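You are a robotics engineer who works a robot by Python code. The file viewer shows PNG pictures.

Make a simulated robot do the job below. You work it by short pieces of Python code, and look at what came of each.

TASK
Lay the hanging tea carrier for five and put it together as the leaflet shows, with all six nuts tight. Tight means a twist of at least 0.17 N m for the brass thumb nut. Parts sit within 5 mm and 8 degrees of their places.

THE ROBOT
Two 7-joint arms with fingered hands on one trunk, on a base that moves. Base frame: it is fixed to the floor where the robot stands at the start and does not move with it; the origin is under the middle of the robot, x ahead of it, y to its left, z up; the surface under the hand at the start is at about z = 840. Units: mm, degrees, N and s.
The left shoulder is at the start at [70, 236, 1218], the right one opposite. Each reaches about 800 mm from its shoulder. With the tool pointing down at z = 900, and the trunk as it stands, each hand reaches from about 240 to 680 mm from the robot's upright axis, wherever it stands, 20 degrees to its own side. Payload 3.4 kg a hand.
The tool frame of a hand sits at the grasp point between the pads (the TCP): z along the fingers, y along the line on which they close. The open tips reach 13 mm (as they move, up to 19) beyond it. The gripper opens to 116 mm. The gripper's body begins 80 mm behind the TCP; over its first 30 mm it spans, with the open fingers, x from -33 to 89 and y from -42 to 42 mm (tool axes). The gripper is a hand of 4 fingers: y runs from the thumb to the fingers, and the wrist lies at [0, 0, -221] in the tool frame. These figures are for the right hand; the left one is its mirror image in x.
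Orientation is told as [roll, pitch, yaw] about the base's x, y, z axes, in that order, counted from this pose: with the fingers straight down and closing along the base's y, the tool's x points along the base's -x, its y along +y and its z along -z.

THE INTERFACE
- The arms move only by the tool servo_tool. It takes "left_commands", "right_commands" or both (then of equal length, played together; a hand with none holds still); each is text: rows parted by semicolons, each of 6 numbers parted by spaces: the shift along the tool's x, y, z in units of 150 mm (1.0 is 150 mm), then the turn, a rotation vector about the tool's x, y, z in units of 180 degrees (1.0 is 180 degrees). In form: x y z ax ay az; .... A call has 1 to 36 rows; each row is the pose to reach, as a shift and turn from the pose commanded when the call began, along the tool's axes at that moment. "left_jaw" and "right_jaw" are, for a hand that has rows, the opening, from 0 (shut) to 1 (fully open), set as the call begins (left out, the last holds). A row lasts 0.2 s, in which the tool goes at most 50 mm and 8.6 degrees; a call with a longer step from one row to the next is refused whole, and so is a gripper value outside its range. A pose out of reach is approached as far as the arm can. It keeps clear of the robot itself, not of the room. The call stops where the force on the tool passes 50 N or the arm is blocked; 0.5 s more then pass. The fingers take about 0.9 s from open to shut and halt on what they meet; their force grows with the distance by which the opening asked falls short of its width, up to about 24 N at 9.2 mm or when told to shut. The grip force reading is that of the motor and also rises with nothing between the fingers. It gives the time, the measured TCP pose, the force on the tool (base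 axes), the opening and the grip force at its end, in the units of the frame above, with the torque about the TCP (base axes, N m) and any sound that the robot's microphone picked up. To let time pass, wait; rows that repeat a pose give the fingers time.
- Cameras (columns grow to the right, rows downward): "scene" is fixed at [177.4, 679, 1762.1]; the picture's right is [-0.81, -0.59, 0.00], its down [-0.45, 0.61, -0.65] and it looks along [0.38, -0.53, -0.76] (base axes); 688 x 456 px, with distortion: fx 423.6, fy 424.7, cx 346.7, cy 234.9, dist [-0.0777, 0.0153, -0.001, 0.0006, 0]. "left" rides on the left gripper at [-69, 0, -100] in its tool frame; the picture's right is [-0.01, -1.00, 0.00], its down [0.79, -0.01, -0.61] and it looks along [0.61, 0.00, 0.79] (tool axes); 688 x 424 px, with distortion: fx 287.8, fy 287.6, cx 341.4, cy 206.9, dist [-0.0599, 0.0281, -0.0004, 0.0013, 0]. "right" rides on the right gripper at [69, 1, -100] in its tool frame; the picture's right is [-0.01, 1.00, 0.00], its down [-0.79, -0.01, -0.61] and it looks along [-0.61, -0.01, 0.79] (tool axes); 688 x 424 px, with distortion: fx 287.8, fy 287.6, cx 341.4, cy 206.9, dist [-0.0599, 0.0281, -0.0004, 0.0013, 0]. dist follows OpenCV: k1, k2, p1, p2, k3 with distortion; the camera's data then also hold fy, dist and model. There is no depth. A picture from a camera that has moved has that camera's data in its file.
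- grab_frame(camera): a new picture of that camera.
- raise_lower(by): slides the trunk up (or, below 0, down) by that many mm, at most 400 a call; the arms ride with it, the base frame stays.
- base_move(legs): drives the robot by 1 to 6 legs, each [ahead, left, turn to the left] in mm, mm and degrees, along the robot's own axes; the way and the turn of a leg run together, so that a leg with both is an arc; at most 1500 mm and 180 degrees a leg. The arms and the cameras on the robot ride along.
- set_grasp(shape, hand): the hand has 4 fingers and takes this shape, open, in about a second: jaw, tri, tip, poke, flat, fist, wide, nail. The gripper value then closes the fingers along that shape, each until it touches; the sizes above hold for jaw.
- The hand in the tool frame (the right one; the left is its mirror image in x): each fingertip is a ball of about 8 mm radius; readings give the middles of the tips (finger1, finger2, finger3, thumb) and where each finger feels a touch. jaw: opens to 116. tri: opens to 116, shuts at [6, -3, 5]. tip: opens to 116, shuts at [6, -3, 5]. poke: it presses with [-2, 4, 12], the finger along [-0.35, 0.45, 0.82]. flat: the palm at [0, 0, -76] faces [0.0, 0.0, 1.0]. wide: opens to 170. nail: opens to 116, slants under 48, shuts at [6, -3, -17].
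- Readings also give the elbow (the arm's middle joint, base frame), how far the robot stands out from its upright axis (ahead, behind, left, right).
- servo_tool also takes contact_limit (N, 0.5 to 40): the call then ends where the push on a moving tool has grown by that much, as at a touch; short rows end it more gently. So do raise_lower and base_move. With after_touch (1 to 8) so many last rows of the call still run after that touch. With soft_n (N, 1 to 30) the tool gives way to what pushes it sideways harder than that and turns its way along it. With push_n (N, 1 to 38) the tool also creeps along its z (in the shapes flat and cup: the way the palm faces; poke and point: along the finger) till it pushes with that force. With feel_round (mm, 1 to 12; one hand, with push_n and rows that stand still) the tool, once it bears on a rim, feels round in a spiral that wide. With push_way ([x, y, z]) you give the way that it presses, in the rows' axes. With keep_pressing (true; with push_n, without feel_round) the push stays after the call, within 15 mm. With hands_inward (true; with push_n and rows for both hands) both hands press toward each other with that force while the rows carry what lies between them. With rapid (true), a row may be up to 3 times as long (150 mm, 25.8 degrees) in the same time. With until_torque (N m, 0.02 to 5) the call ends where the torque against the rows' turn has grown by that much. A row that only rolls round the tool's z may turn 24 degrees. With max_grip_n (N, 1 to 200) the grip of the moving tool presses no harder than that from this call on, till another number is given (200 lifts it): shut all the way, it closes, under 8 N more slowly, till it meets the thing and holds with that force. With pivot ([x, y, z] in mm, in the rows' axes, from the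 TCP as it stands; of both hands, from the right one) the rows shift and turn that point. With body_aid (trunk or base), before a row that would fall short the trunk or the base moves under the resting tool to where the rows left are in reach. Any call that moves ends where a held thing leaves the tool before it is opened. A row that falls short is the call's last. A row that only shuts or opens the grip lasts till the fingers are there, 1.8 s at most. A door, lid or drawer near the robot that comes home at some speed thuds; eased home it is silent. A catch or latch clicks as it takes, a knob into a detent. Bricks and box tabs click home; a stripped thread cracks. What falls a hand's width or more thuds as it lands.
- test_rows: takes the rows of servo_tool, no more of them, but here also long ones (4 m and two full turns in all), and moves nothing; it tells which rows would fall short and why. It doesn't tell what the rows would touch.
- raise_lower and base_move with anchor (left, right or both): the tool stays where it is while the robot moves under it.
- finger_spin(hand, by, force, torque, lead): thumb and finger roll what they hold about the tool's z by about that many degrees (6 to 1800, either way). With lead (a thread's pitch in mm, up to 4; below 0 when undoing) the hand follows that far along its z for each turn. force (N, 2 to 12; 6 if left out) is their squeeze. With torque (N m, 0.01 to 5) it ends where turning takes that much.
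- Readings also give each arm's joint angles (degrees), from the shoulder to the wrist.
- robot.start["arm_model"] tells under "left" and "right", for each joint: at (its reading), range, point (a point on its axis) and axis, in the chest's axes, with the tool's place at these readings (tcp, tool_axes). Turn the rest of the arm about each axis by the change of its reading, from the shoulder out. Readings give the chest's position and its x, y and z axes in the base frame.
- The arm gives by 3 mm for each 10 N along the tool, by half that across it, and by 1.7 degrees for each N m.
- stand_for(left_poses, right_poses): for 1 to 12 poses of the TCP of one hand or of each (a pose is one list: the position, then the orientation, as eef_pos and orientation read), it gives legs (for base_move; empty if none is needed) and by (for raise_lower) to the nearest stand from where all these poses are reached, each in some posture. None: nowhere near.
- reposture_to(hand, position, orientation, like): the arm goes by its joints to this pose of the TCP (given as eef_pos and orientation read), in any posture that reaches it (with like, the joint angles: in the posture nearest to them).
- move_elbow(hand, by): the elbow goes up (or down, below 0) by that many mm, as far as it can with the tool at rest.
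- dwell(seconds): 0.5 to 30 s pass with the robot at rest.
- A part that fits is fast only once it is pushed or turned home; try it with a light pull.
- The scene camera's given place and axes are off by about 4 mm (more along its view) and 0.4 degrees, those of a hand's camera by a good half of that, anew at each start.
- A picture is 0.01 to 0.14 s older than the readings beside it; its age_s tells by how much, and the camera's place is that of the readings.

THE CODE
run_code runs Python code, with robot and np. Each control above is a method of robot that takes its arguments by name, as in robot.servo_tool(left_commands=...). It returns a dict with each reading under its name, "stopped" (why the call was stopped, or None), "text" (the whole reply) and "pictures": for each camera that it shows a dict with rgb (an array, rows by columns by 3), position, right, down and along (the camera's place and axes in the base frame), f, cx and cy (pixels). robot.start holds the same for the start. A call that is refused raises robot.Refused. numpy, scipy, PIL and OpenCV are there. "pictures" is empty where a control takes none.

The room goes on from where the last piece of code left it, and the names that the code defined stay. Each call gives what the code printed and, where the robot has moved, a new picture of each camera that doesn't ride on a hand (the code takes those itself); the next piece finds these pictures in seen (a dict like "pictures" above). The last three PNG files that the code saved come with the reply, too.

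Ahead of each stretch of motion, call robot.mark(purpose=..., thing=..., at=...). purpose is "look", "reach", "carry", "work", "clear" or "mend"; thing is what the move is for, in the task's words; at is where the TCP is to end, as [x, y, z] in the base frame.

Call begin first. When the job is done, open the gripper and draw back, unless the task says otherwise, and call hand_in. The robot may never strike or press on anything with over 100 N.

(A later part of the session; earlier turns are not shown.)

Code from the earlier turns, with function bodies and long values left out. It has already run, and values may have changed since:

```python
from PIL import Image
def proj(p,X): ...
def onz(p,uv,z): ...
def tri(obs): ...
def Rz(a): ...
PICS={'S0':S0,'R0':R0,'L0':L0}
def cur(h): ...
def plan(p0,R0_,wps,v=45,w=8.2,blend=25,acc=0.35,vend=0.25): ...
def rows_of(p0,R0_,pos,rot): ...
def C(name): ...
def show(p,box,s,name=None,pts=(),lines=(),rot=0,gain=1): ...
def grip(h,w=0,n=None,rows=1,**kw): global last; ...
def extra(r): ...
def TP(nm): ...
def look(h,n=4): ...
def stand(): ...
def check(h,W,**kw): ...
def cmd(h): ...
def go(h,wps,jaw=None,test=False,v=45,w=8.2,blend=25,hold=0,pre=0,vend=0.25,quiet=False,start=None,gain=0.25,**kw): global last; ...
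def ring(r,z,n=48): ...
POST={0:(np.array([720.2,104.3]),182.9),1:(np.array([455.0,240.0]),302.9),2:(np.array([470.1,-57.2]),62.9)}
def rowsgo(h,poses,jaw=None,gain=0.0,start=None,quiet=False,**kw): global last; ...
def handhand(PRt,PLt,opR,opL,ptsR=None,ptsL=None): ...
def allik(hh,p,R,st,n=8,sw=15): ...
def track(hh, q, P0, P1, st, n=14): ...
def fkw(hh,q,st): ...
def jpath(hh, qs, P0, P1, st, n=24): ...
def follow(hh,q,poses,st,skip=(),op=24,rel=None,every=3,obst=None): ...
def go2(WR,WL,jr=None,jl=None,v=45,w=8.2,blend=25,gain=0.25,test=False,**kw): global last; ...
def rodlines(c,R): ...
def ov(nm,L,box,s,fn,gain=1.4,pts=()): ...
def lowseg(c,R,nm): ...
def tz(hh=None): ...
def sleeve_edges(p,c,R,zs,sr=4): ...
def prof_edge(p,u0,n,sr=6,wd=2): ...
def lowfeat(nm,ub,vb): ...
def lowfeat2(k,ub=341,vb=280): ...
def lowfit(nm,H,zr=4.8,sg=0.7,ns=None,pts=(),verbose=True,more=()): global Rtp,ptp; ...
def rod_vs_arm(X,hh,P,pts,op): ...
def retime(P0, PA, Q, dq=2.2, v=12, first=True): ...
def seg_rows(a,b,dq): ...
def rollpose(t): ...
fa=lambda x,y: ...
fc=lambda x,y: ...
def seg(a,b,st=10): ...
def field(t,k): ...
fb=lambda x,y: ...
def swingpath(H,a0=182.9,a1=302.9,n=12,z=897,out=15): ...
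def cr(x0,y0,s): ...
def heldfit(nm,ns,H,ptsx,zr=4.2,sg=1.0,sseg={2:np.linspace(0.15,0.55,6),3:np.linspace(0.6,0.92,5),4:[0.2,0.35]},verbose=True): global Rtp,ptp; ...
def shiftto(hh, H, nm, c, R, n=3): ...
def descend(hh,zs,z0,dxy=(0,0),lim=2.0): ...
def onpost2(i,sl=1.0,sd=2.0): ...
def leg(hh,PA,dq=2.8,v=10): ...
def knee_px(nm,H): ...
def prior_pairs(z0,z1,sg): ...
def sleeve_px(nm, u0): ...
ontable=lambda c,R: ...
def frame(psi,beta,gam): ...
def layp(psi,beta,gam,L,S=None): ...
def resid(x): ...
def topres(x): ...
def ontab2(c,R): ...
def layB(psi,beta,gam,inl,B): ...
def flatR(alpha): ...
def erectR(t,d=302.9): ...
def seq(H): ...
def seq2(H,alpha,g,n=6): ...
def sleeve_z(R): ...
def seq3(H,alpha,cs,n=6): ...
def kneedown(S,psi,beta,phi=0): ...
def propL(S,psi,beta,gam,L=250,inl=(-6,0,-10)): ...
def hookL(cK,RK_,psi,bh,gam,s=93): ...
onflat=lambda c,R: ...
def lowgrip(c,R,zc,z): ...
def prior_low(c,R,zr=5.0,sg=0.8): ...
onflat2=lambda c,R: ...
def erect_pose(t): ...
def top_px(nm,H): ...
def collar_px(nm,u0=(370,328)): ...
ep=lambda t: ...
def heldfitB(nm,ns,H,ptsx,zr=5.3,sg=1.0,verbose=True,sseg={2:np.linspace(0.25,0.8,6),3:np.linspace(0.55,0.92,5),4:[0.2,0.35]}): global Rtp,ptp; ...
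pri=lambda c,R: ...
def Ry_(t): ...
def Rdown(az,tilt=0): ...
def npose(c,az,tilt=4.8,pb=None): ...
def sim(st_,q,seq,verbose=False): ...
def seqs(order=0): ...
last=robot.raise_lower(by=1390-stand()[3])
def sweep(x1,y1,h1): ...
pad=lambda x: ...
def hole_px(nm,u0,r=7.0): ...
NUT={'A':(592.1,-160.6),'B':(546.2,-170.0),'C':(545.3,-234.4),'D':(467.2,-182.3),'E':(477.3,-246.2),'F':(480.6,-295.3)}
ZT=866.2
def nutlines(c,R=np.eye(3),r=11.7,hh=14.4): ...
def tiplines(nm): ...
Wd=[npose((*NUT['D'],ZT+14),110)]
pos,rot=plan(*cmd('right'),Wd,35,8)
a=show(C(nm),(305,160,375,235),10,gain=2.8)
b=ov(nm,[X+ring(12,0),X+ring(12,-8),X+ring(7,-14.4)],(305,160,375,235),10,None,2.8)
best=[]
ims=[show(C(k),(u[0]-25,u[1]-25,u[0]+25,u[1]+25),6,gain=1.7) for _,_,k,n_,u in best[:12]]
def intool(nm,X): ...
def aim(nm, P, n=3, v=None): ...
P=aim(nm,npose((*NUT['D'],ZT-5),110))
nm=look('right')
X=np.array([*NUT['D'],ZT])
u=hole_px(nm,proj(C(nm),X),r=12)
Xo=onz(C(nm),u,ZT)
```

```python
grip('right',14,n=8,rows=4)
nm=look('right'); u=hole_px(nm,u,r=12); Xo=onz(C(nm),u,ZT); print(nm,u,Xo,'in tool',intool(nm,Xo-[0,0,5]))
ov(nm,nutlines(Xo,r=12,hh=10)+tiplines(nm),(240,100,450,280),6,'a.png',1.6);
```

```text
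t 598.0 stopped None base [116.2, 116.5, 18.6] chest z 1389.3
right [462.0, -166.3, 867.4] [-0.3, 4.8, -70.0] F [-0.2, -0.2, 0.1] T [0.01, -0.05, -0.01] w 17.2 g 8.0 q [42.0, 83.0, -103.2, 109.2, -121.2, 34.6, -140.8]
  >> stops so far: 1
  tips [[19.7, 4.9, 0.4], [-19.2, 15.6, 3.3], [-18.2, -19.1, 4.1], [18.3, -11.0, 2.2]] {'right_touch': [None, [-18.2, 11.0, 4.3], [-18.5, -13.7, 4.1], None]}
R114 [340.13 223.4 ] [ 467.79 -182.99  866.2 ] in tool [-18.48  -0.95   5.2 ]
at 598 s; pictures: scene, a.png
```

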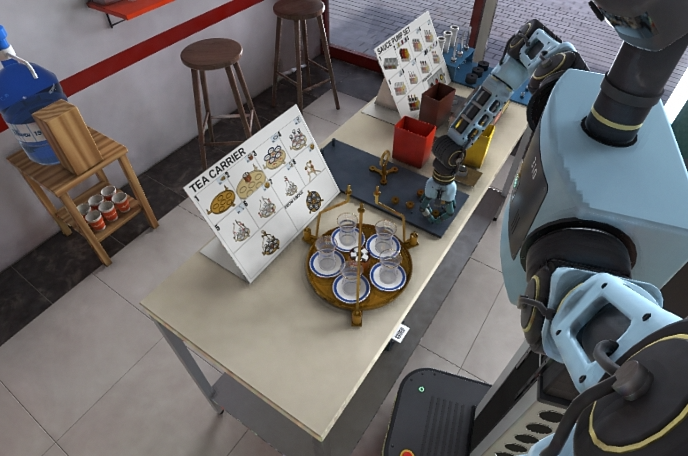

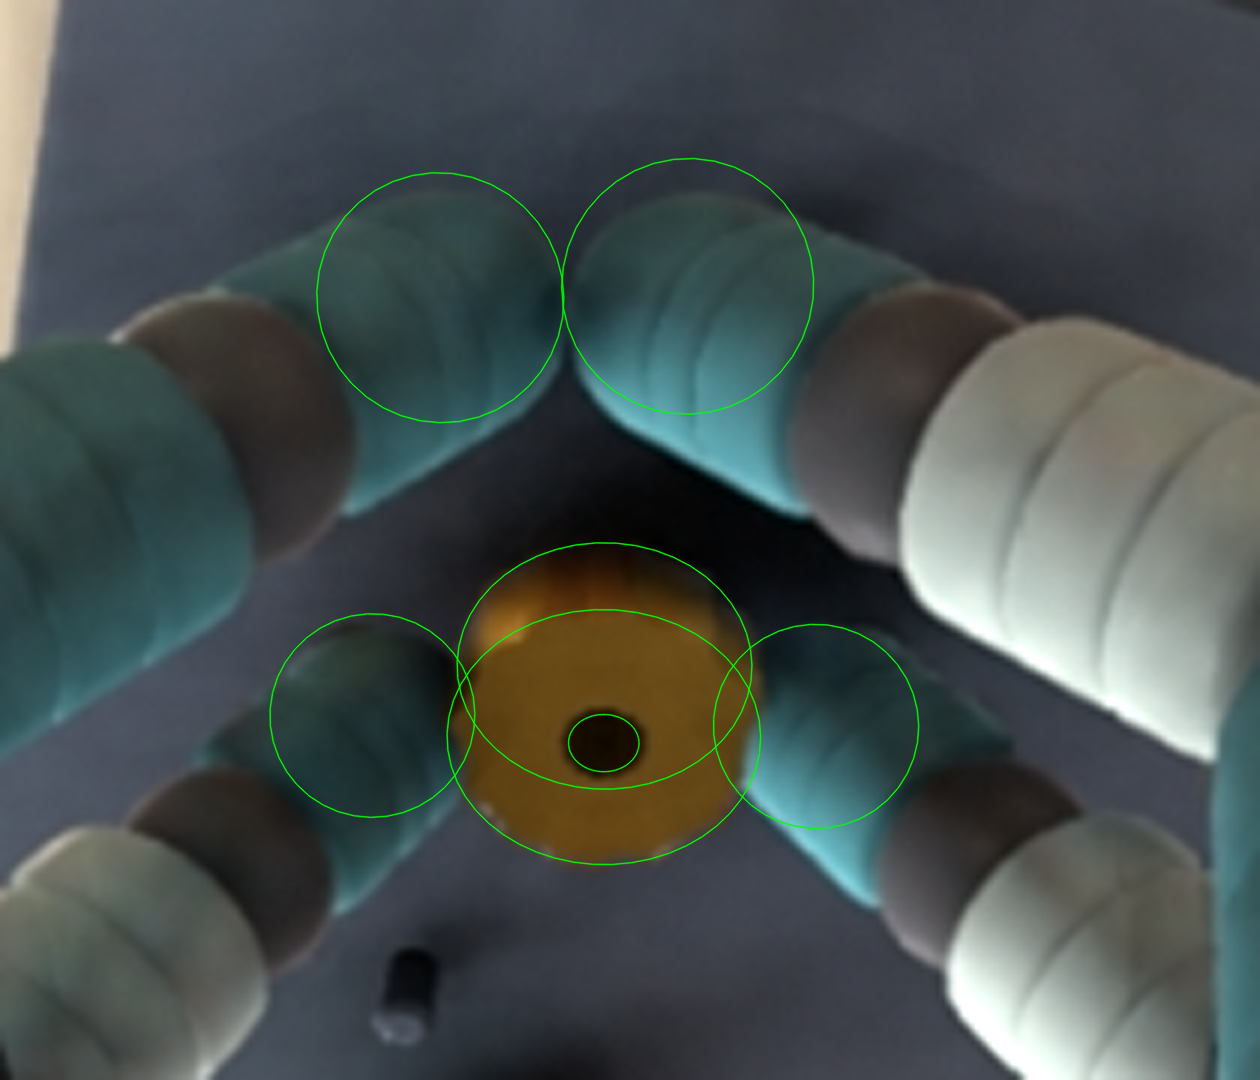

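```python
robot.mark(purpose='carry',thing='first thumb nut onto the left post stud',at=npose((*POST[1][0],905),173)[0].round().tolist())
NIH=intool(nm,Xo); RN=TP(nm)[1].T; print(NIH)
pc,Rc=cmd('right'); go('right',[(pc+[0,0,45],Rc)],v=12,gain=0); print(last['right_touch'])
nm=look('right'); u=hole_px(nm,u,r=12); print(nm,u)
p_,R_=TP(nm); ov(nm,nutlines(p_+R_@NIH,R_@RN,r=12,hh=10),(290,160,400,260),10,'a.png',2);
```

```text
[-18.06  -0.98   0.22]
t 599.7 stopped None base [116.2, 116.5, 18.6] chest z 1389.3
right [460.6, -166.6, 914.1] [-0.3, 4.8, -70.0] F [-0.8, -0.2, -0.3] T [-0.02, 0.02, 0.01] w 17.2 g 7.8 q [44.2, 91.2, -100.2, 118.3, -118.2, 39.8, -143.7]
  >> stops so far: 1
  err [ 0.12 -0.49  0.85]
[None, [-18.6, 11.3, 4.0], [-19.1, -13.9, 3.8], None]
R115 [340.01 223.4 ]
at 600 s; pictures: scene, a.png
```

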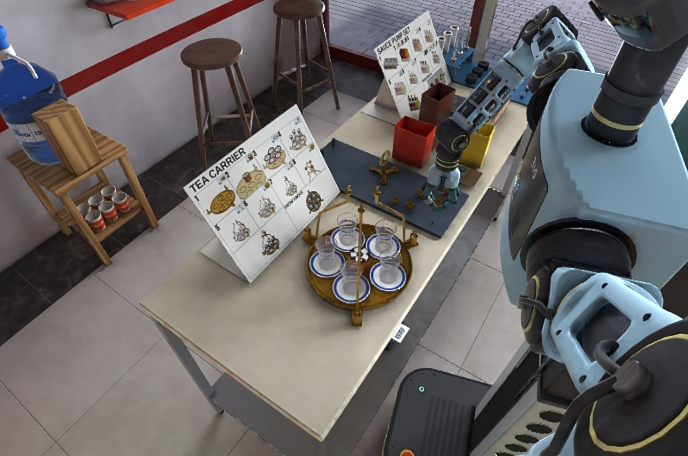

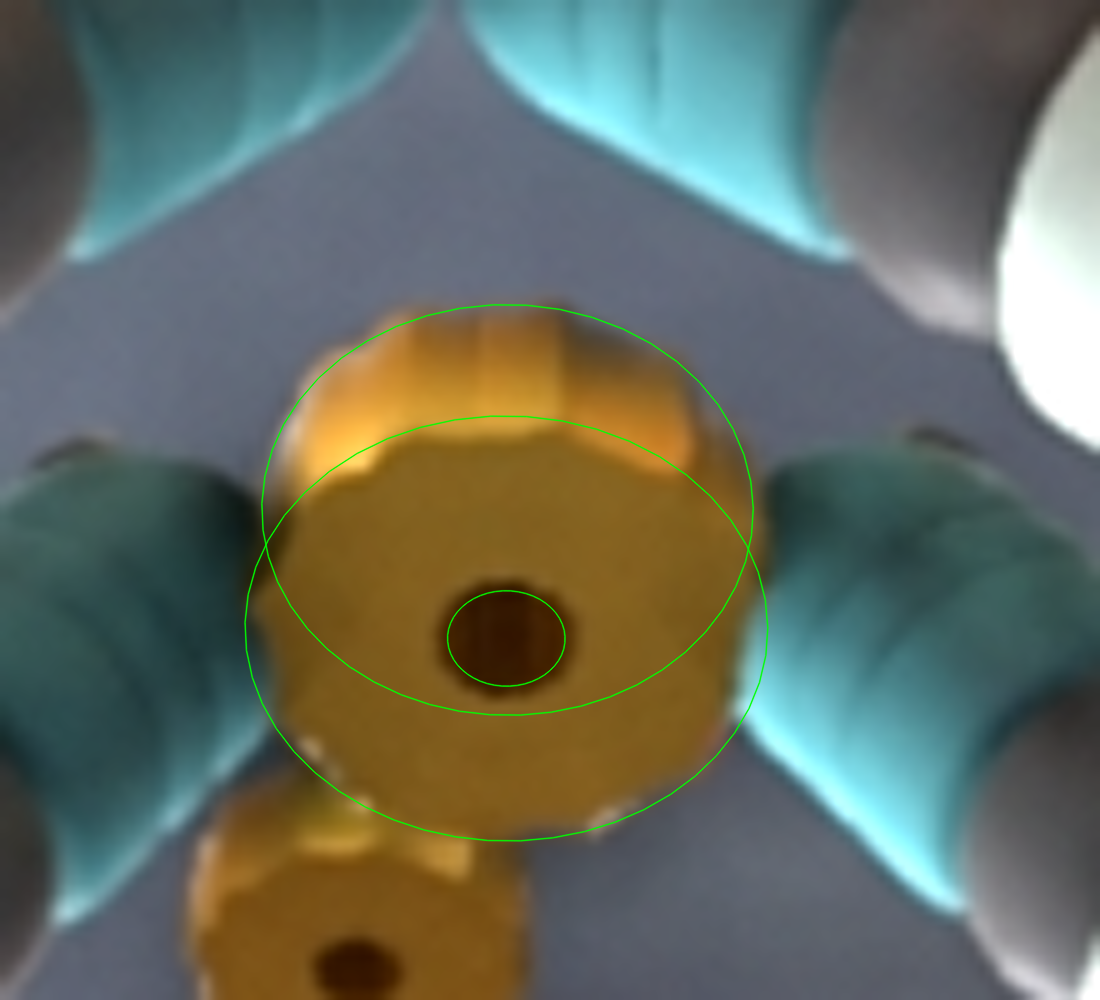

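```python
def hpose(top,az,tilt=4.8):
    # hand pose that puts the held nut's top middle at 'top'
    R=Rdown(az,tilt); return np.array(top,float)-R@NIH,R
ZS=891.2; NH=14.4
Wn=[hpose((440,-100,955),120),hpose((404,0,968),133),hpose((400,120,970),148),hpose((422,225,962),163),hpose((*POST[1][0],ZS+NH+36),170),hpose((*POST[1][0],ZS+NH+19),170)]
pos,rot=plan(*cmd('right'),Wn,22,6,vend=0.15); Q,_=follow('right',np.array(last['right_joint angles']),list(zip(pos,rot)),stand(),(),24,every=2)
print(len(pos),robot.test_rows(right_commands=rows_of(*cmd('right'),pos,rot))['text'])
```

```text
0 [ 458. -160.  917.] [  44.   91. -100.  120. -120.   40. -142.] e 0 sw 34 (68, 'P2', 'dist') 
2 [ 447. -128.  933.] [  45.   90.  -99.  126. -125.   46. -138.] e 0 sw 28 (55, 'P2', 'dist') 
4 [434. -91. 952.] [  46.   88.  -98.  133. -128.   52. -135.] e 0 sw 20 (38, 'P2', 'prox') 
6 [419. -51. 961.] [  47.   82.  -98.  136. -131.   59. -131.] e 0 sw 11 (31, 'P2', 'prox') 
8 [402. -11. 966.] [  47.   73.  -98.  138. -134.   65. -128.] e 0 sw 0 (34, 'P2', 'prox') 
10 [392.  31. 970.] [  48.   63.  -97.  137. -134.   72. -126.] e 0 sw -9 (43, 'g3', 'dist') 
12 [389.  75. 971.] [  50.   52.  -97.  132. -132.   76. -127.] e 0 sw -15 (24, 'g3', 'dist') 
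14 [386. 119. 971.] [  51.   42.  -96.  127. -129.   79. -129.] e 0 sw -19 (33, 'g3', 'dist') 
16 [392. 162. 969.] [  53.   32.  -95.  118. -126.   81. -135.] e 0 sw -20 (46, 'P1', 'prox') 
18 [400. 205. 966.] [  55.   23.  -95.  109. -123.   81. -142.] e 0 sw -20 (48, 'P1', 'dist') 
20 [422. 238. 953.] [  56.   16.  -95.   97. -120.   79. -154.] e 0 sw -19 (36, 'P1', 'dist') 
22 [437. 244. 930.] [  55.   14.  -96.   90. -120.   76. -161.] e 0 sw -18 (16, 'P1', 'prox') 
23 [437. 244. 926.] [  55.   14.  -96.   89. -120.   75. -162.] e 0 sw -18 (15, 'P1', 'prox') 
24 every row is in reach
right fingertips at the last pose, as now bent (base frame): [[422.0, 252.0, 926.0], [461.0, 257.0, 920.0], [455.0, 223.0, 920.0], [419.0, 237.0, 925.0]]
at 600 s; pictures: scene
```

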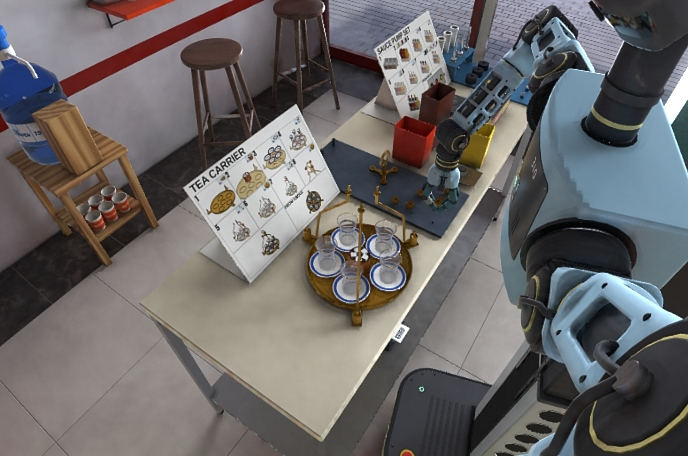

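```python
rowsgo('right',list(zip(pos,rot))); print(last['right_touch'], last['right_elbow'])
nm=look('right'); ns=look('scene'); u=hole_px(nm,u,r=12); print(nm,u)
p_,R_=TP(nm)
def sleevelines(i,c=None):
    c=np.array([*(POST[i][0] if c is None else c),0.]); return [c+ring(10.7,879.5),c+ring(3,891.2),c+ring(3,879.5)]
ov(nm,nutlines(p_+R_@NIH,R_@RN,r=12,hh=10)+sleevelines(1),(290,140,400,260),9,'a.png',1.6); show(C(nm),(0,0,688,424),2,'b.png',gain=1.2);
```

```text
t 605.4 stopped None base [116.2, 116.5, 18.6] chest z 1388.9
right [439.6, 243.2, 923.2] [-0.2, 4.7, -10.1] F [0.6, 0.5, -0.9] T [-0.01, 0.05, 0.0] w 17.2 g 8.1 q [57.6, 13.9, -98.5, 88.8, -117.7, 73.4, -161.0]
  >> stops so far: 1
  err [ 2.14 -0.88 -3.13]
[None, [-18.2, 11.0, 3.7], [-18.8, -14.1, 3.9], None] [480.7, -51.0, 1244.3]
R116 [340.05 223.14]
at 605 s; pictures: scene, a.png, b.png
```

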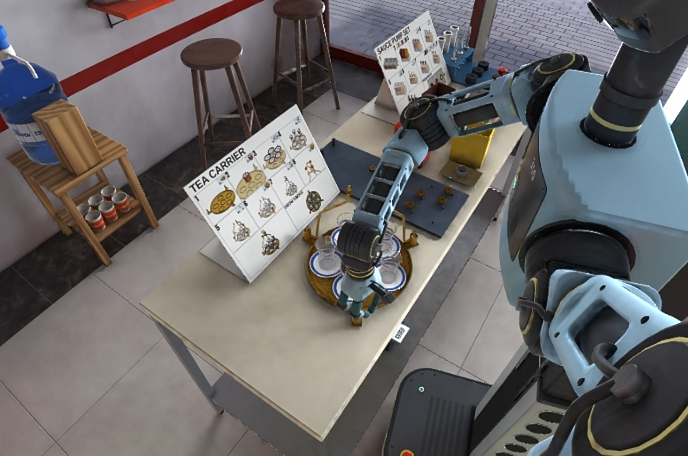

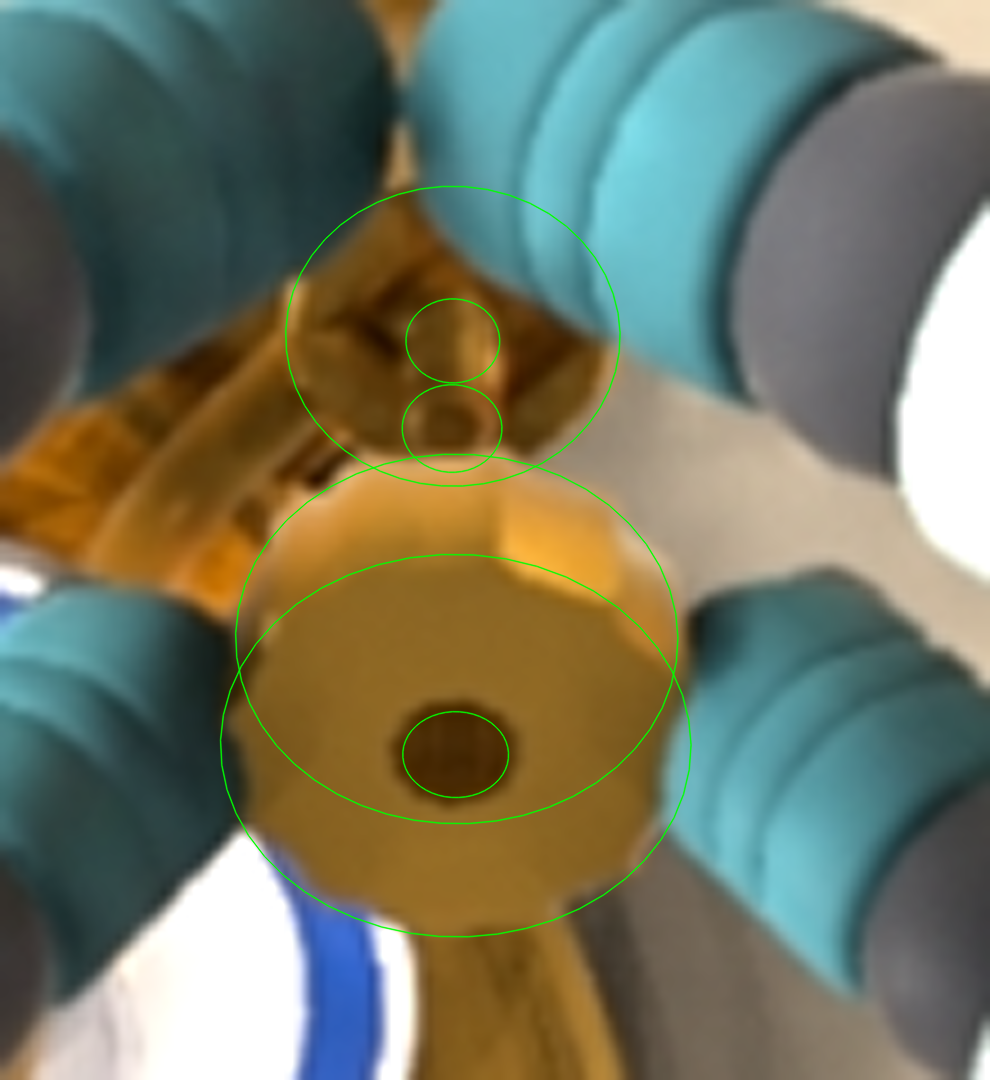

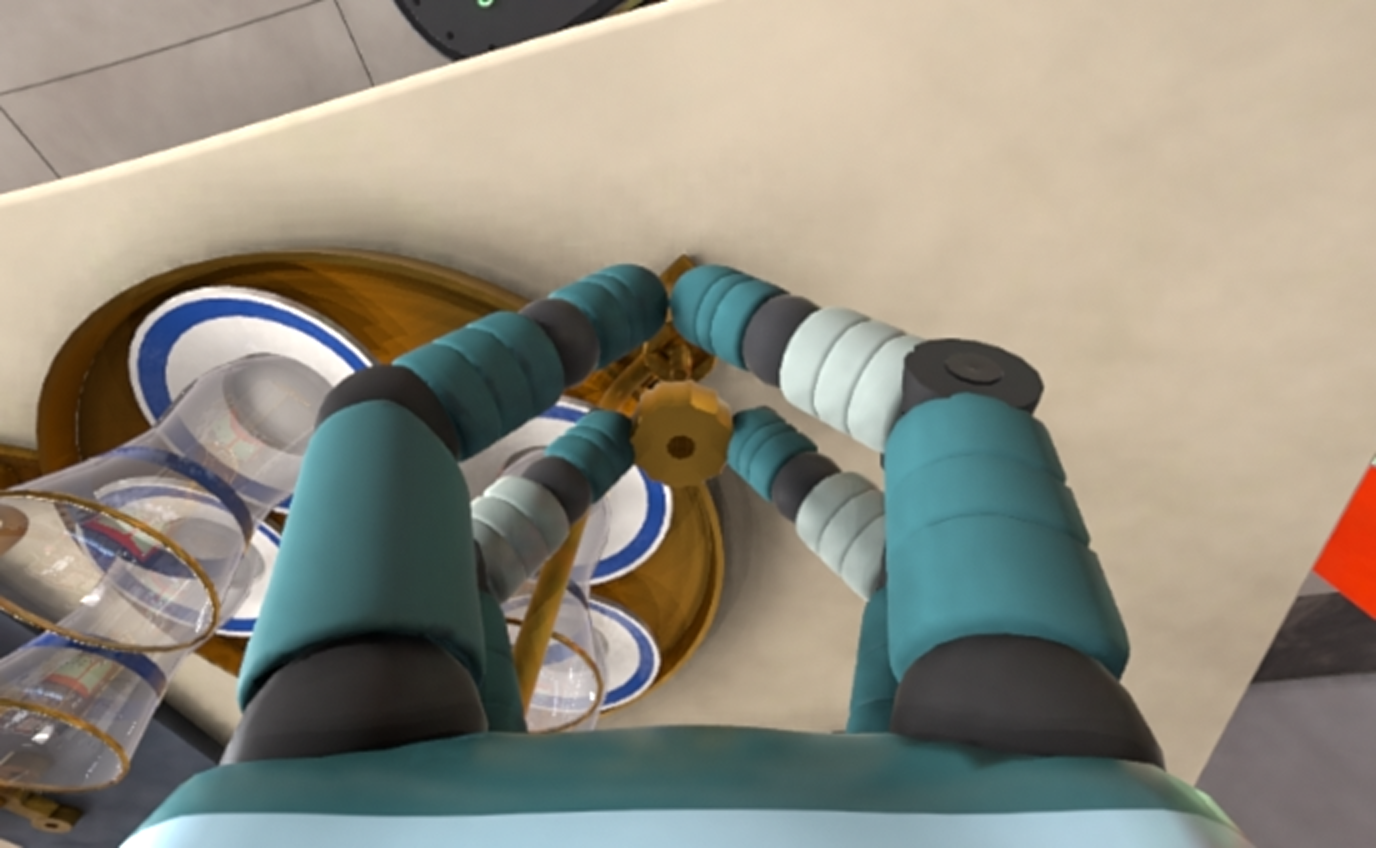

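```python
show(C(nm),(320,155,360,200),22,'a.png',gain=2.0)
f=cr(290,140,9); us=f(446,425); S1=onz(C(nm),us,ZS); print('stud',S1)
p_,R_=TP(nm); top=p_+R_@NIH; ax=(R_@RN)[:,2]; bot=top-ax*NH; print('nut top',top,'axis',ax,'bottom',bot,'offset',bot-S1)
```

```text
stud [454.7  239.72 891.2 ]
nut top [457.69 239.79 920.98] axis [-0. -0.  1.] bottom [457.72 239.82 906.58] offset [ 3.01  0.11 15.38]
at 605 s; pictures: a.png
```

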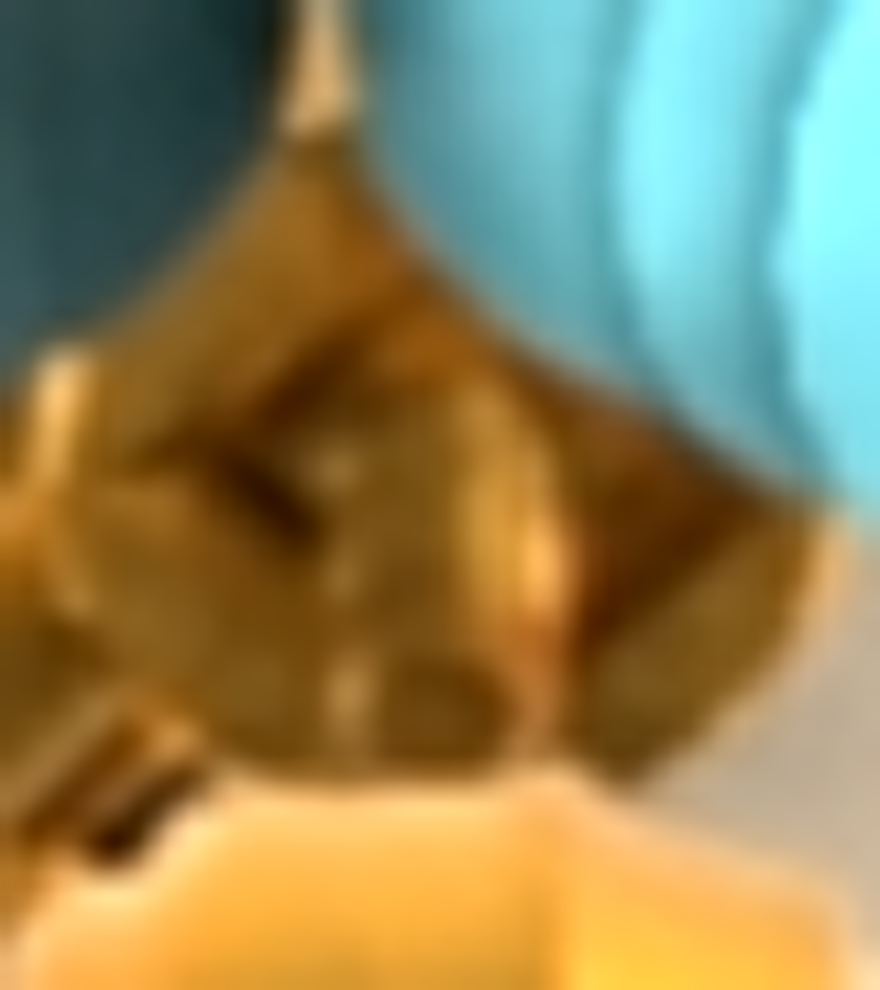

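```python
STUD={1:np.array([454.9,239.85,891.2])}
def where(nm):
    p_,R_=TP(nm); top=p_+R_@NIH; ax=(R_@RN)[:,2]; return top-ax*NH,ax
P=aim(nm,hpose(STUD[1]+[0,0,NH+3.5],170))
go('right',[P],v=5,gain=0,contact_limit=2.5)
nm=look('right'); u=hole_px(nm,u,r=12); b,ax=where(nm); print(nm,u,'offset',b-STUD[1],ax.round(3))
p_,R_=TP(nm); ov(nm,nutlines(p_+R_@NIH,R_@RN,r=12,hh=10)+sleevelines(1,STUD[1][:2]),(305,150,375,250),11,'a.png',1.8);
```

```text
t 606.9 stopped None base [116.2, 116.5, 18.6] chest z 1388.9
right [437.6, 243.4, 911.8] [-0.2, 4.7, -10.1] F [0.6, -0.1, -0.6] T [-0.01, 0.03, 0.0] w 17.2 g 8.4 q [56.6, 13.3, -99.3, 87.4, -118.5, 72.1, -161.1]
  >> stops so far: 1
  err [ 2.92 -0.72 -2.68]
R117 [340.07 223.13] offset [ 0.32 -0.26  4.61] [-0. -0.  1.]
at 607 s; pictures: scene, a.png
```

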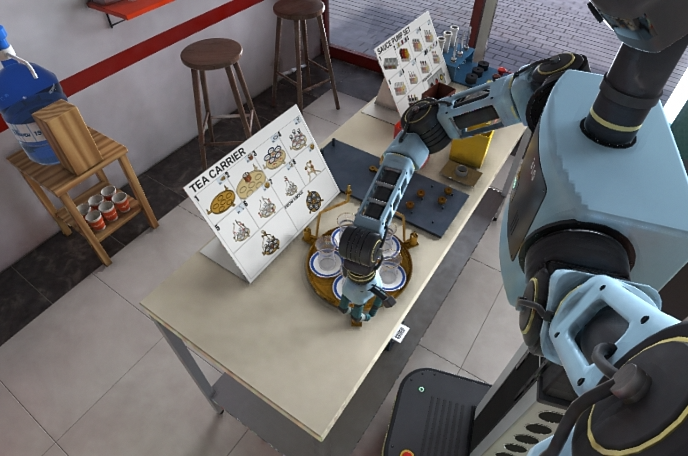

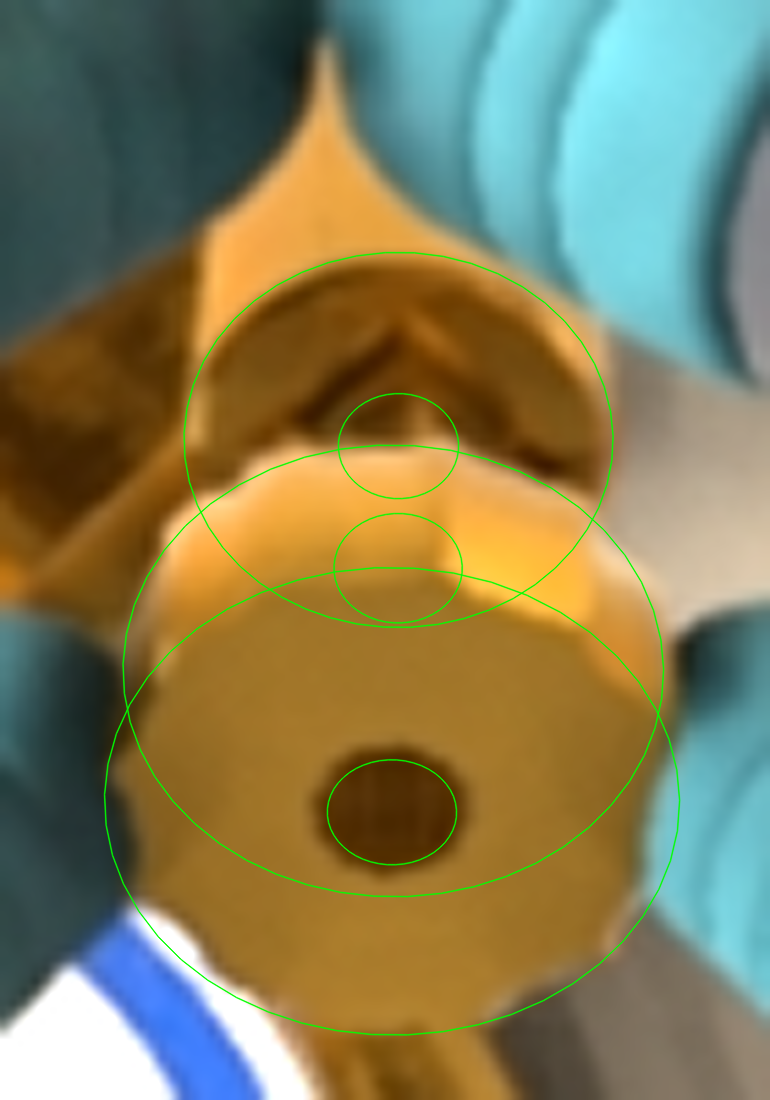

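```python
pc,Rc=cmd('right')
rowsgo('right',[(pc+[-0.3,0.2,-z],Rc) for z in (1.5,3,4,5,6,7,8,9,10,11,12)],contact_limit=2.5); print(last['right_touch'])
nm=look('right'); u=hole_px(nm,u,r=12); b,ax=where(nm); print(nm,u,'offset',b-STUD[1],ax.round(3))
p_,R_=TP(nm); ov(nm,nutlines(p_+R_@NIH,R_@RN,r=12,hh=10)+sleevelines(1,STUD[1][:2]),(305,150,375,250),11,'a.png',1.8);
```

```text
t 609.5 stopped None base [116.2, 116.5, 18.6] chest z 1389.0
right [436.8, 244.0, 903.6] [0.0, 4.9, -10.2] F [1.3, 0.1, 0.0] T [0.0, -0.04, 0.02] w 17.3 g 7.8 q [55.6, 12.7, -99.7, 85.3, -118.8, 70.5, -162.1]
  >> stops so far: 1
  err [ 2.42 -0.32  1.12]
[None, [-18.1, 10.9, 4.2], [-19.2, -12.9, 4.1], None]
R118 [339.67 222.3 ] offset [-0.81  0.59 -4.96] [ 0.   -0.01  1.  ]
at 610 s; pictures: scene, a.png
```

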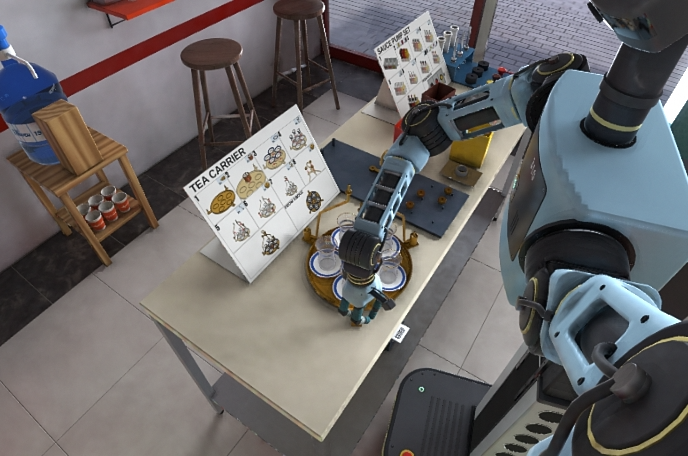

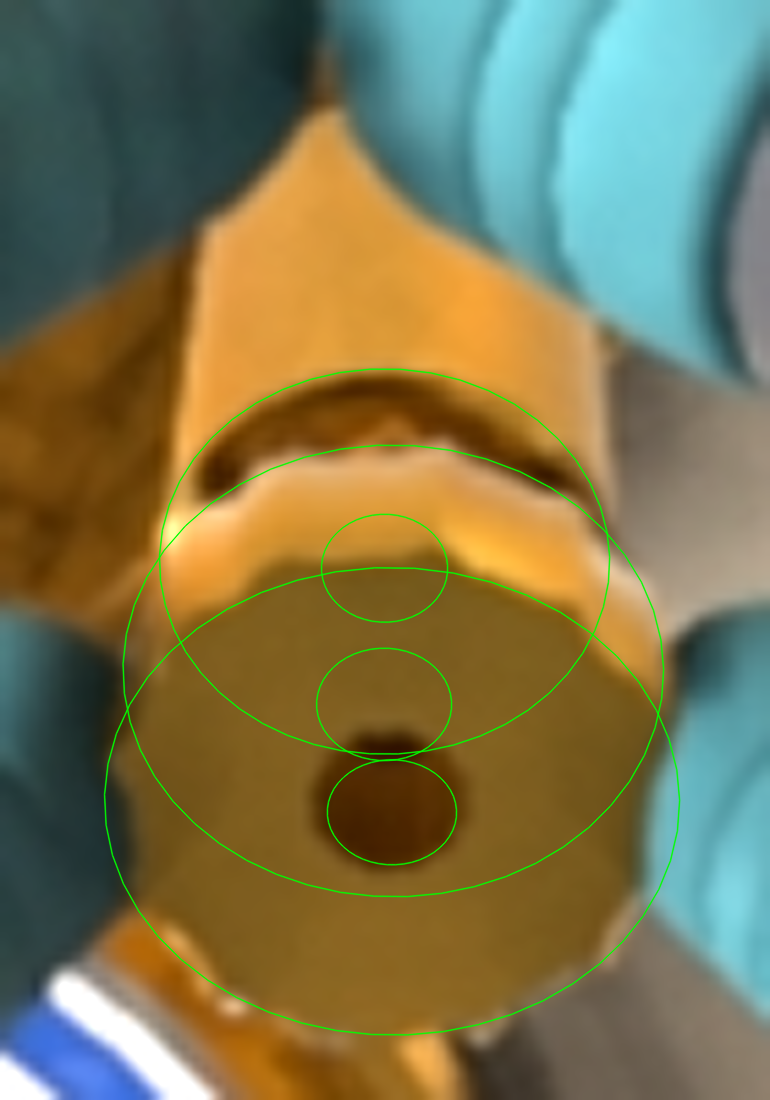

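```python
def down_way(): return (cmd('right')[1].T@np.array([0,0,-1.])).round(4).tolist()
robot.mark(purpose='work',thing='first thumb nut on the left post stud',at=npose((*POST[1][0],890),120)[0].round().tolist())
pc,Rc=cmd('right'); P=(pc+[1.0,-0.5,0],Rc)
rowsgo('right',[P]*6,push_n=2.5,push_way=down_way()); print(last['right_touch']); 
nm=look('right'); u=hole_px(nm,u,r=12); b,ax=where(nm); print(nm,u,'offset',b-STUD[1],ax.round(3))
p_,R_=TP(nm); ov(nm,nutlines(p_+R_@NIH,R_@RN,r=12,hh=10)+sleevelines(1,STUD[1][:2]),(305,150,375,250),11,'a.png',1.8); print(last['text'])
```

```text
t 611.0 stopped None base [116.2, 116.5, 18.6] chest z 1389.0
right [437.2, 242.9, 898.4] [0.1, 4.9, -10.2] F [3.3, -0.7, 2.8] T [-0.05, -0.05, -0.03] w 17.5 g 8.1 q [55.4, 12.6, -99.9, 84.7, -119.0, 70.0, -162.3]
  >> stops so far: 1
  err [0. 0. 0.]
[None, [-18.5, 10.5, 3.7], [-19.3, -12.3, 4.3], None]
R119 [340.4  225.41] offset [ 0.22 -0.04 -8.93] [ 0.   -0.01  1.  ]
time: 611.0
left_eef_pos: [138.0, 588.4, 1067.0]
left_orientation: [0.0, -3.1, -156.5]
left_ft_force: [0.3, -0.6, 0.4]
left_mean force: [-0.01, -0.15, 0.03]
left_wrist_torque: [0.02, -0.01, 0.02]
left_grip_width: 46.2
left_finger_force: 0.0
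left_shape: jaw
left_fingertips: [[-18.5, 30.6, 4.2], [18.6, 31.0, 4.8], [19.3, -31.9, 5.3], [-18.6, -30.8, 3.5]]
left_joint angles: [-2.8, 139.5, -62.0, 140.0, -80.0, 18.1, 106.6]
left_elbow: [67.6, 556.2, 1581.8]
right_eef_pos: [437.2, 242.9, 898.4]
right_orientation: [0.1, 4.9, -10.2]
right_ft_force: [3.3, -0.7, 2.8]
right_mean force: [2.17, -0.03, 0.87]
right_wrist_torque: [-0.05, -0.05, -0.03]
right_grip_width: 17.5
right_finger_force: 8.1
right_shape: jaw
right_fingertips: [[19.7, 4.9, 0.4], [-19.2, 15.6, 3.3], [-18.2, -19.1, 4.1], [18.3, -11.0, 2.2]]
right_touch: [-, [-18.5, 10.5, 3.7], [-19.3, -12.3, 4.3], -]
right_joint angles: [55.4, 12.6, -99.9, 84.7, -119.0, 70.0, -162.3]
right_elbow: [476.1, -45.9, 1227.5]
right joints allow a turn about the tool's z of: [360.0, -10.0]
trunk travel left (down, up): [-897.0, 43.0]
robot x, y, heading: [116.2, 116.5, 18.6]
stands out: [407.0, 263.0, 511.0, 331.0]
chest position: [116.2, 120.0, 1389.0]
chest axes: [[0.9488, 0.3159, -0.002], [-0.3159, 0.9488, -0.0011], [0.0015, 0.0017, 1.0]]
stops so far: 1
at 611 s; pictures: scene, a.png
```

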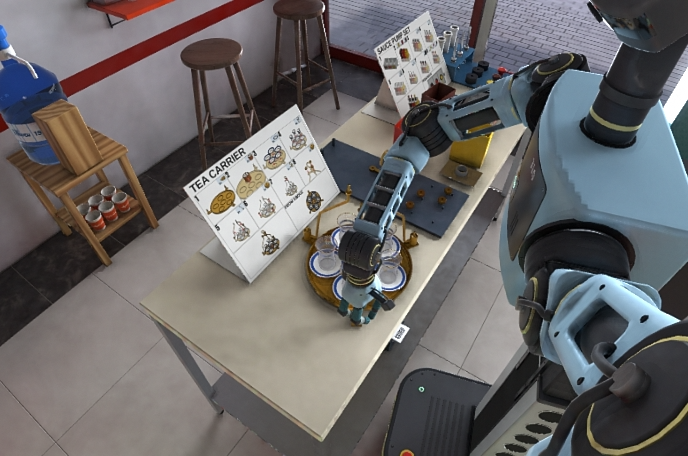

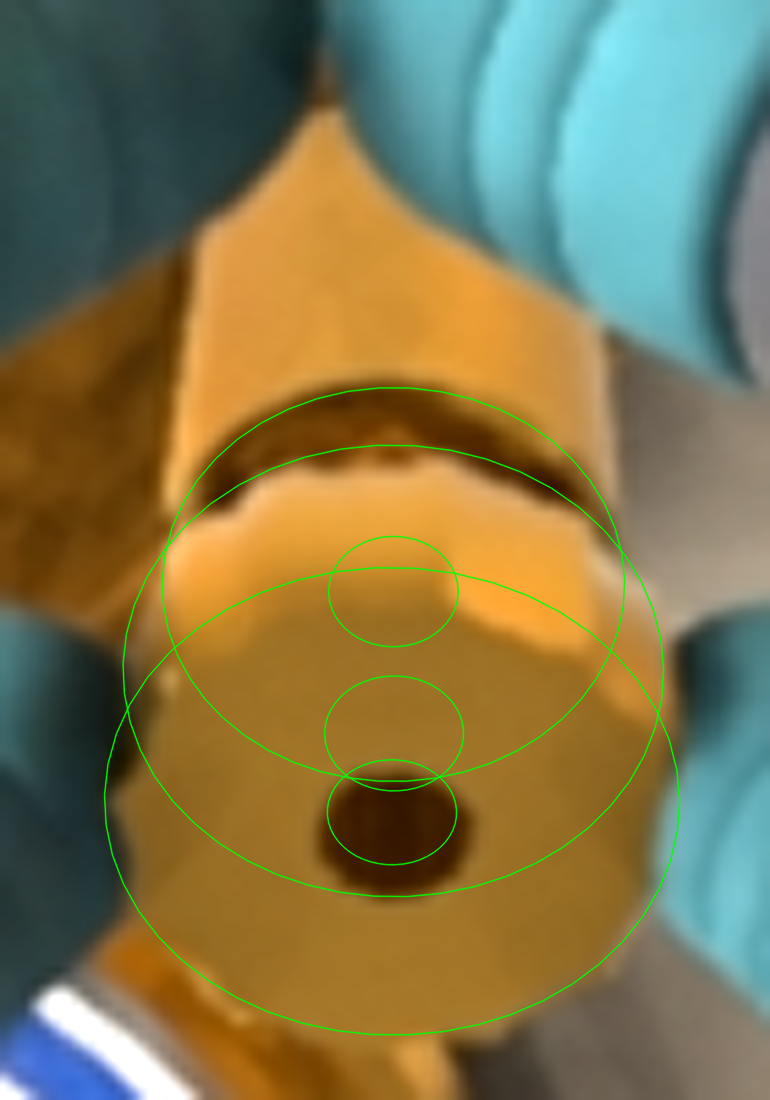

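```python
PIN=np.array([-18.5,-1.2,4.4])
def turnrows(angs,dxy=(0,0),lead=0.0,dz=0.0,ramp=2,pin=None):
    # turn about the upright axis through the pinch; angles clockwise from above
    pc,Rc=cmd('right'); pin=PIN if pin is None else pin; c=pc+Rc@pin; out=[]
    for k,a in enumerate(angs):
        R=Rz(-a)@Rc; t=min(1,(k+1)/ramp); out.append((c+np.array([dxy[0]*t,dxy[1]*t,dz*t-lead*a/360])-R@pin,R))
    return out
def state(tag=''):
    p,R=cur('right'); c=p+R@PIN; az=np.degrees(np.arctan2(R[1,0],R[0,0]))%360
    T=[t for t in (last.get('right_touch') or []) if t is not None]
    print(tag,'t',last['time'],'pin',c.round(1),'az',round(az,1),'F',last['right_ft_force'],'mean',last.get('right_mean force'),'T',last['right_wrist_torque'],'g',last['right_finger_force'],'w',last['right_grip_width'],T,'|',last['stopped'] or '',last.get('sound',''))
    return c,az
state('before')
rowsgo('right',turnrows([0,3,9,17,25,33,41,47,50,50,50],dxy=(1.0,0)),push_n=2.5,push_way=down_way(),quiet=True); state('after'); extra(last); print(last['right_joint angles'])
nm=look('right'); u=hole_px(nm,u,r=12); print(nm,u)
p_,R_=TP(nm); ov(nm,nutlines(p_+R_@NIH,R_@RN,r=12,hh=10)+sleevelines(1,STUD[1][:2]),(305,150,375,250),11,'a.png',1.8);
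```

```text
before t 611.0 pin [454.8 238.5 892.4] az 169.8 F [3.3, -0.7, 2.8] mean [2.17, -0.03, 0.87] T [-0.05, -0.05, -0.03] g 8.1 w 17.5 [[-18.5, 10.5, 3.7], [-19.3, -12.3, 4.3]] |  
after t 613.5 pin [454.9 239.  892.8] az 119.9 F [-0.5, -1.6, 3.6] mean [-0.28, -0.35, 2.91] T [-0.07, 0.01, 0.03] g 7.8 w 18.0 [[-17.6, 9.9, 3.8], [-18.2, -13.2, 3.8]] |  
  >> stops so far: 1
[50.1, 13.3, -93.4, 84.6, -126.6, 71.2, -114.4]
R120 [339.29 224.96]
at 613 s; pictures: scene, a.png
```

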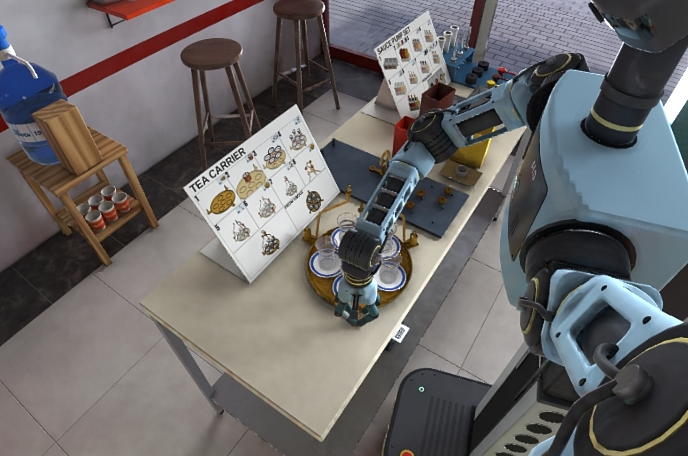

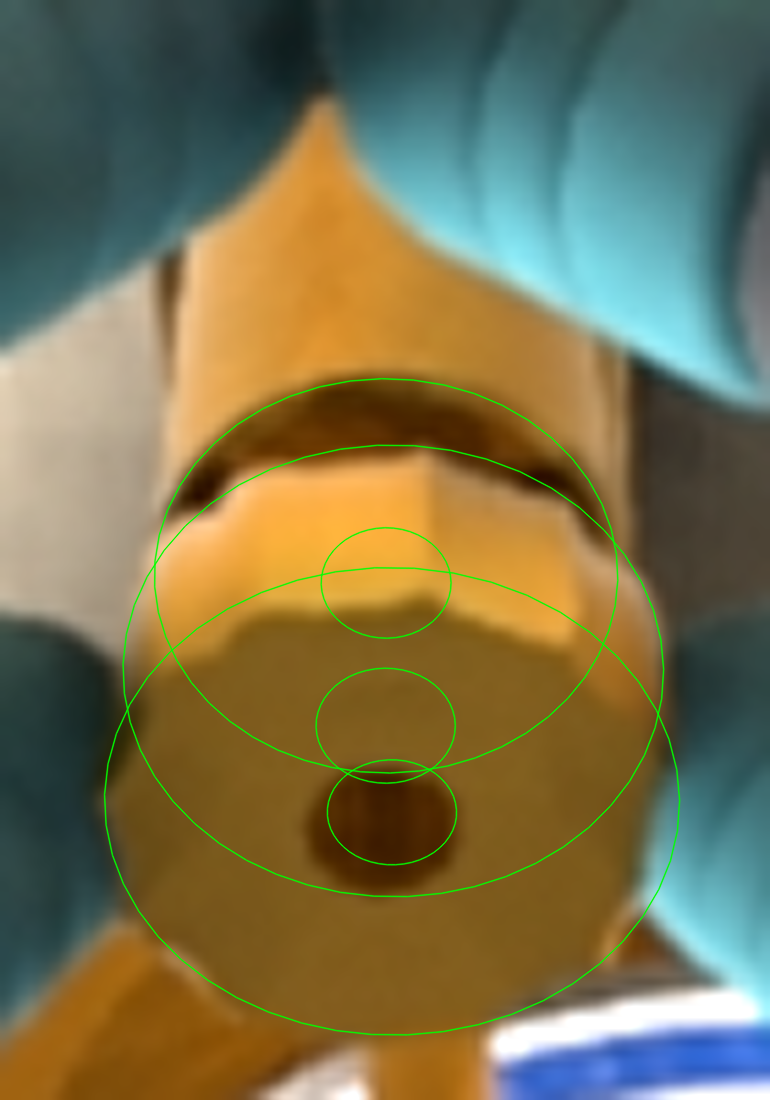

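```python
rowsgo('right',turnrows([3,9,17,25,33,41,46,48,48]),push_n=2.5,push_way=down_way(),quiet=True); state('end')
nm=look('right'); u=hole_px(nm,u,r=12); print(nm,u); a=show(C(nm),(295,150,385,255),8,gain=1.6)
rowsgo('right',turnrows([0,0,-4,-12,-20,-28,-36,-44,-52,-60,-68,-76,-84,-92,-96,-98],dz=0.5),jaw=32,quiet=True); state('back'); print(last['right_joint angles'])
nm=look('right'); u=hole_px(nm,u,r=12); print(nm,u); b=show(C(nm),(295,150,385,255),8,gain=1.6); Image.fromarray(np.hstack([a,b])).save('a.png')
for z in (897,898,899): print(z,onz(C(nm),u,z),intool(nm,onz(C(nm),u,z)-[0,0,5]))
```

```text
end t 615.7 pin [454.  238.1 892.1] az 71.7 F [-3.1, -1.9, 3.3] mean None T [-0.06, 0.06, -0.02] g 8.4 w 17.9 [[-18.1, 9.2, 3.2], [-19.0, -13.4, 3.7]] |  
R121 [338.   225.73]
back t 620.6 pin [455.9 239.2 892.7] az 169.9 F [-0.1, 0.2, 0.3] mean None T [0.0, -0.02, 0.0] g 0.0 w 31.6 [] |  
[57.2, 12.4, -102.0, 84.6, -117.1, 68.5, -161.9]
R122 [341.38 225.11]
897 [456.43 239.46 897.  ] [-18.98  -0.42   4.54]
898 [455.72 239.59 898.  ] [-18.17  -0.42   3.61]
899 [455.01 239.72 899.  ] [-17.36  -0.41   2.68]
at 621 s; pictures: scene, a.png
```

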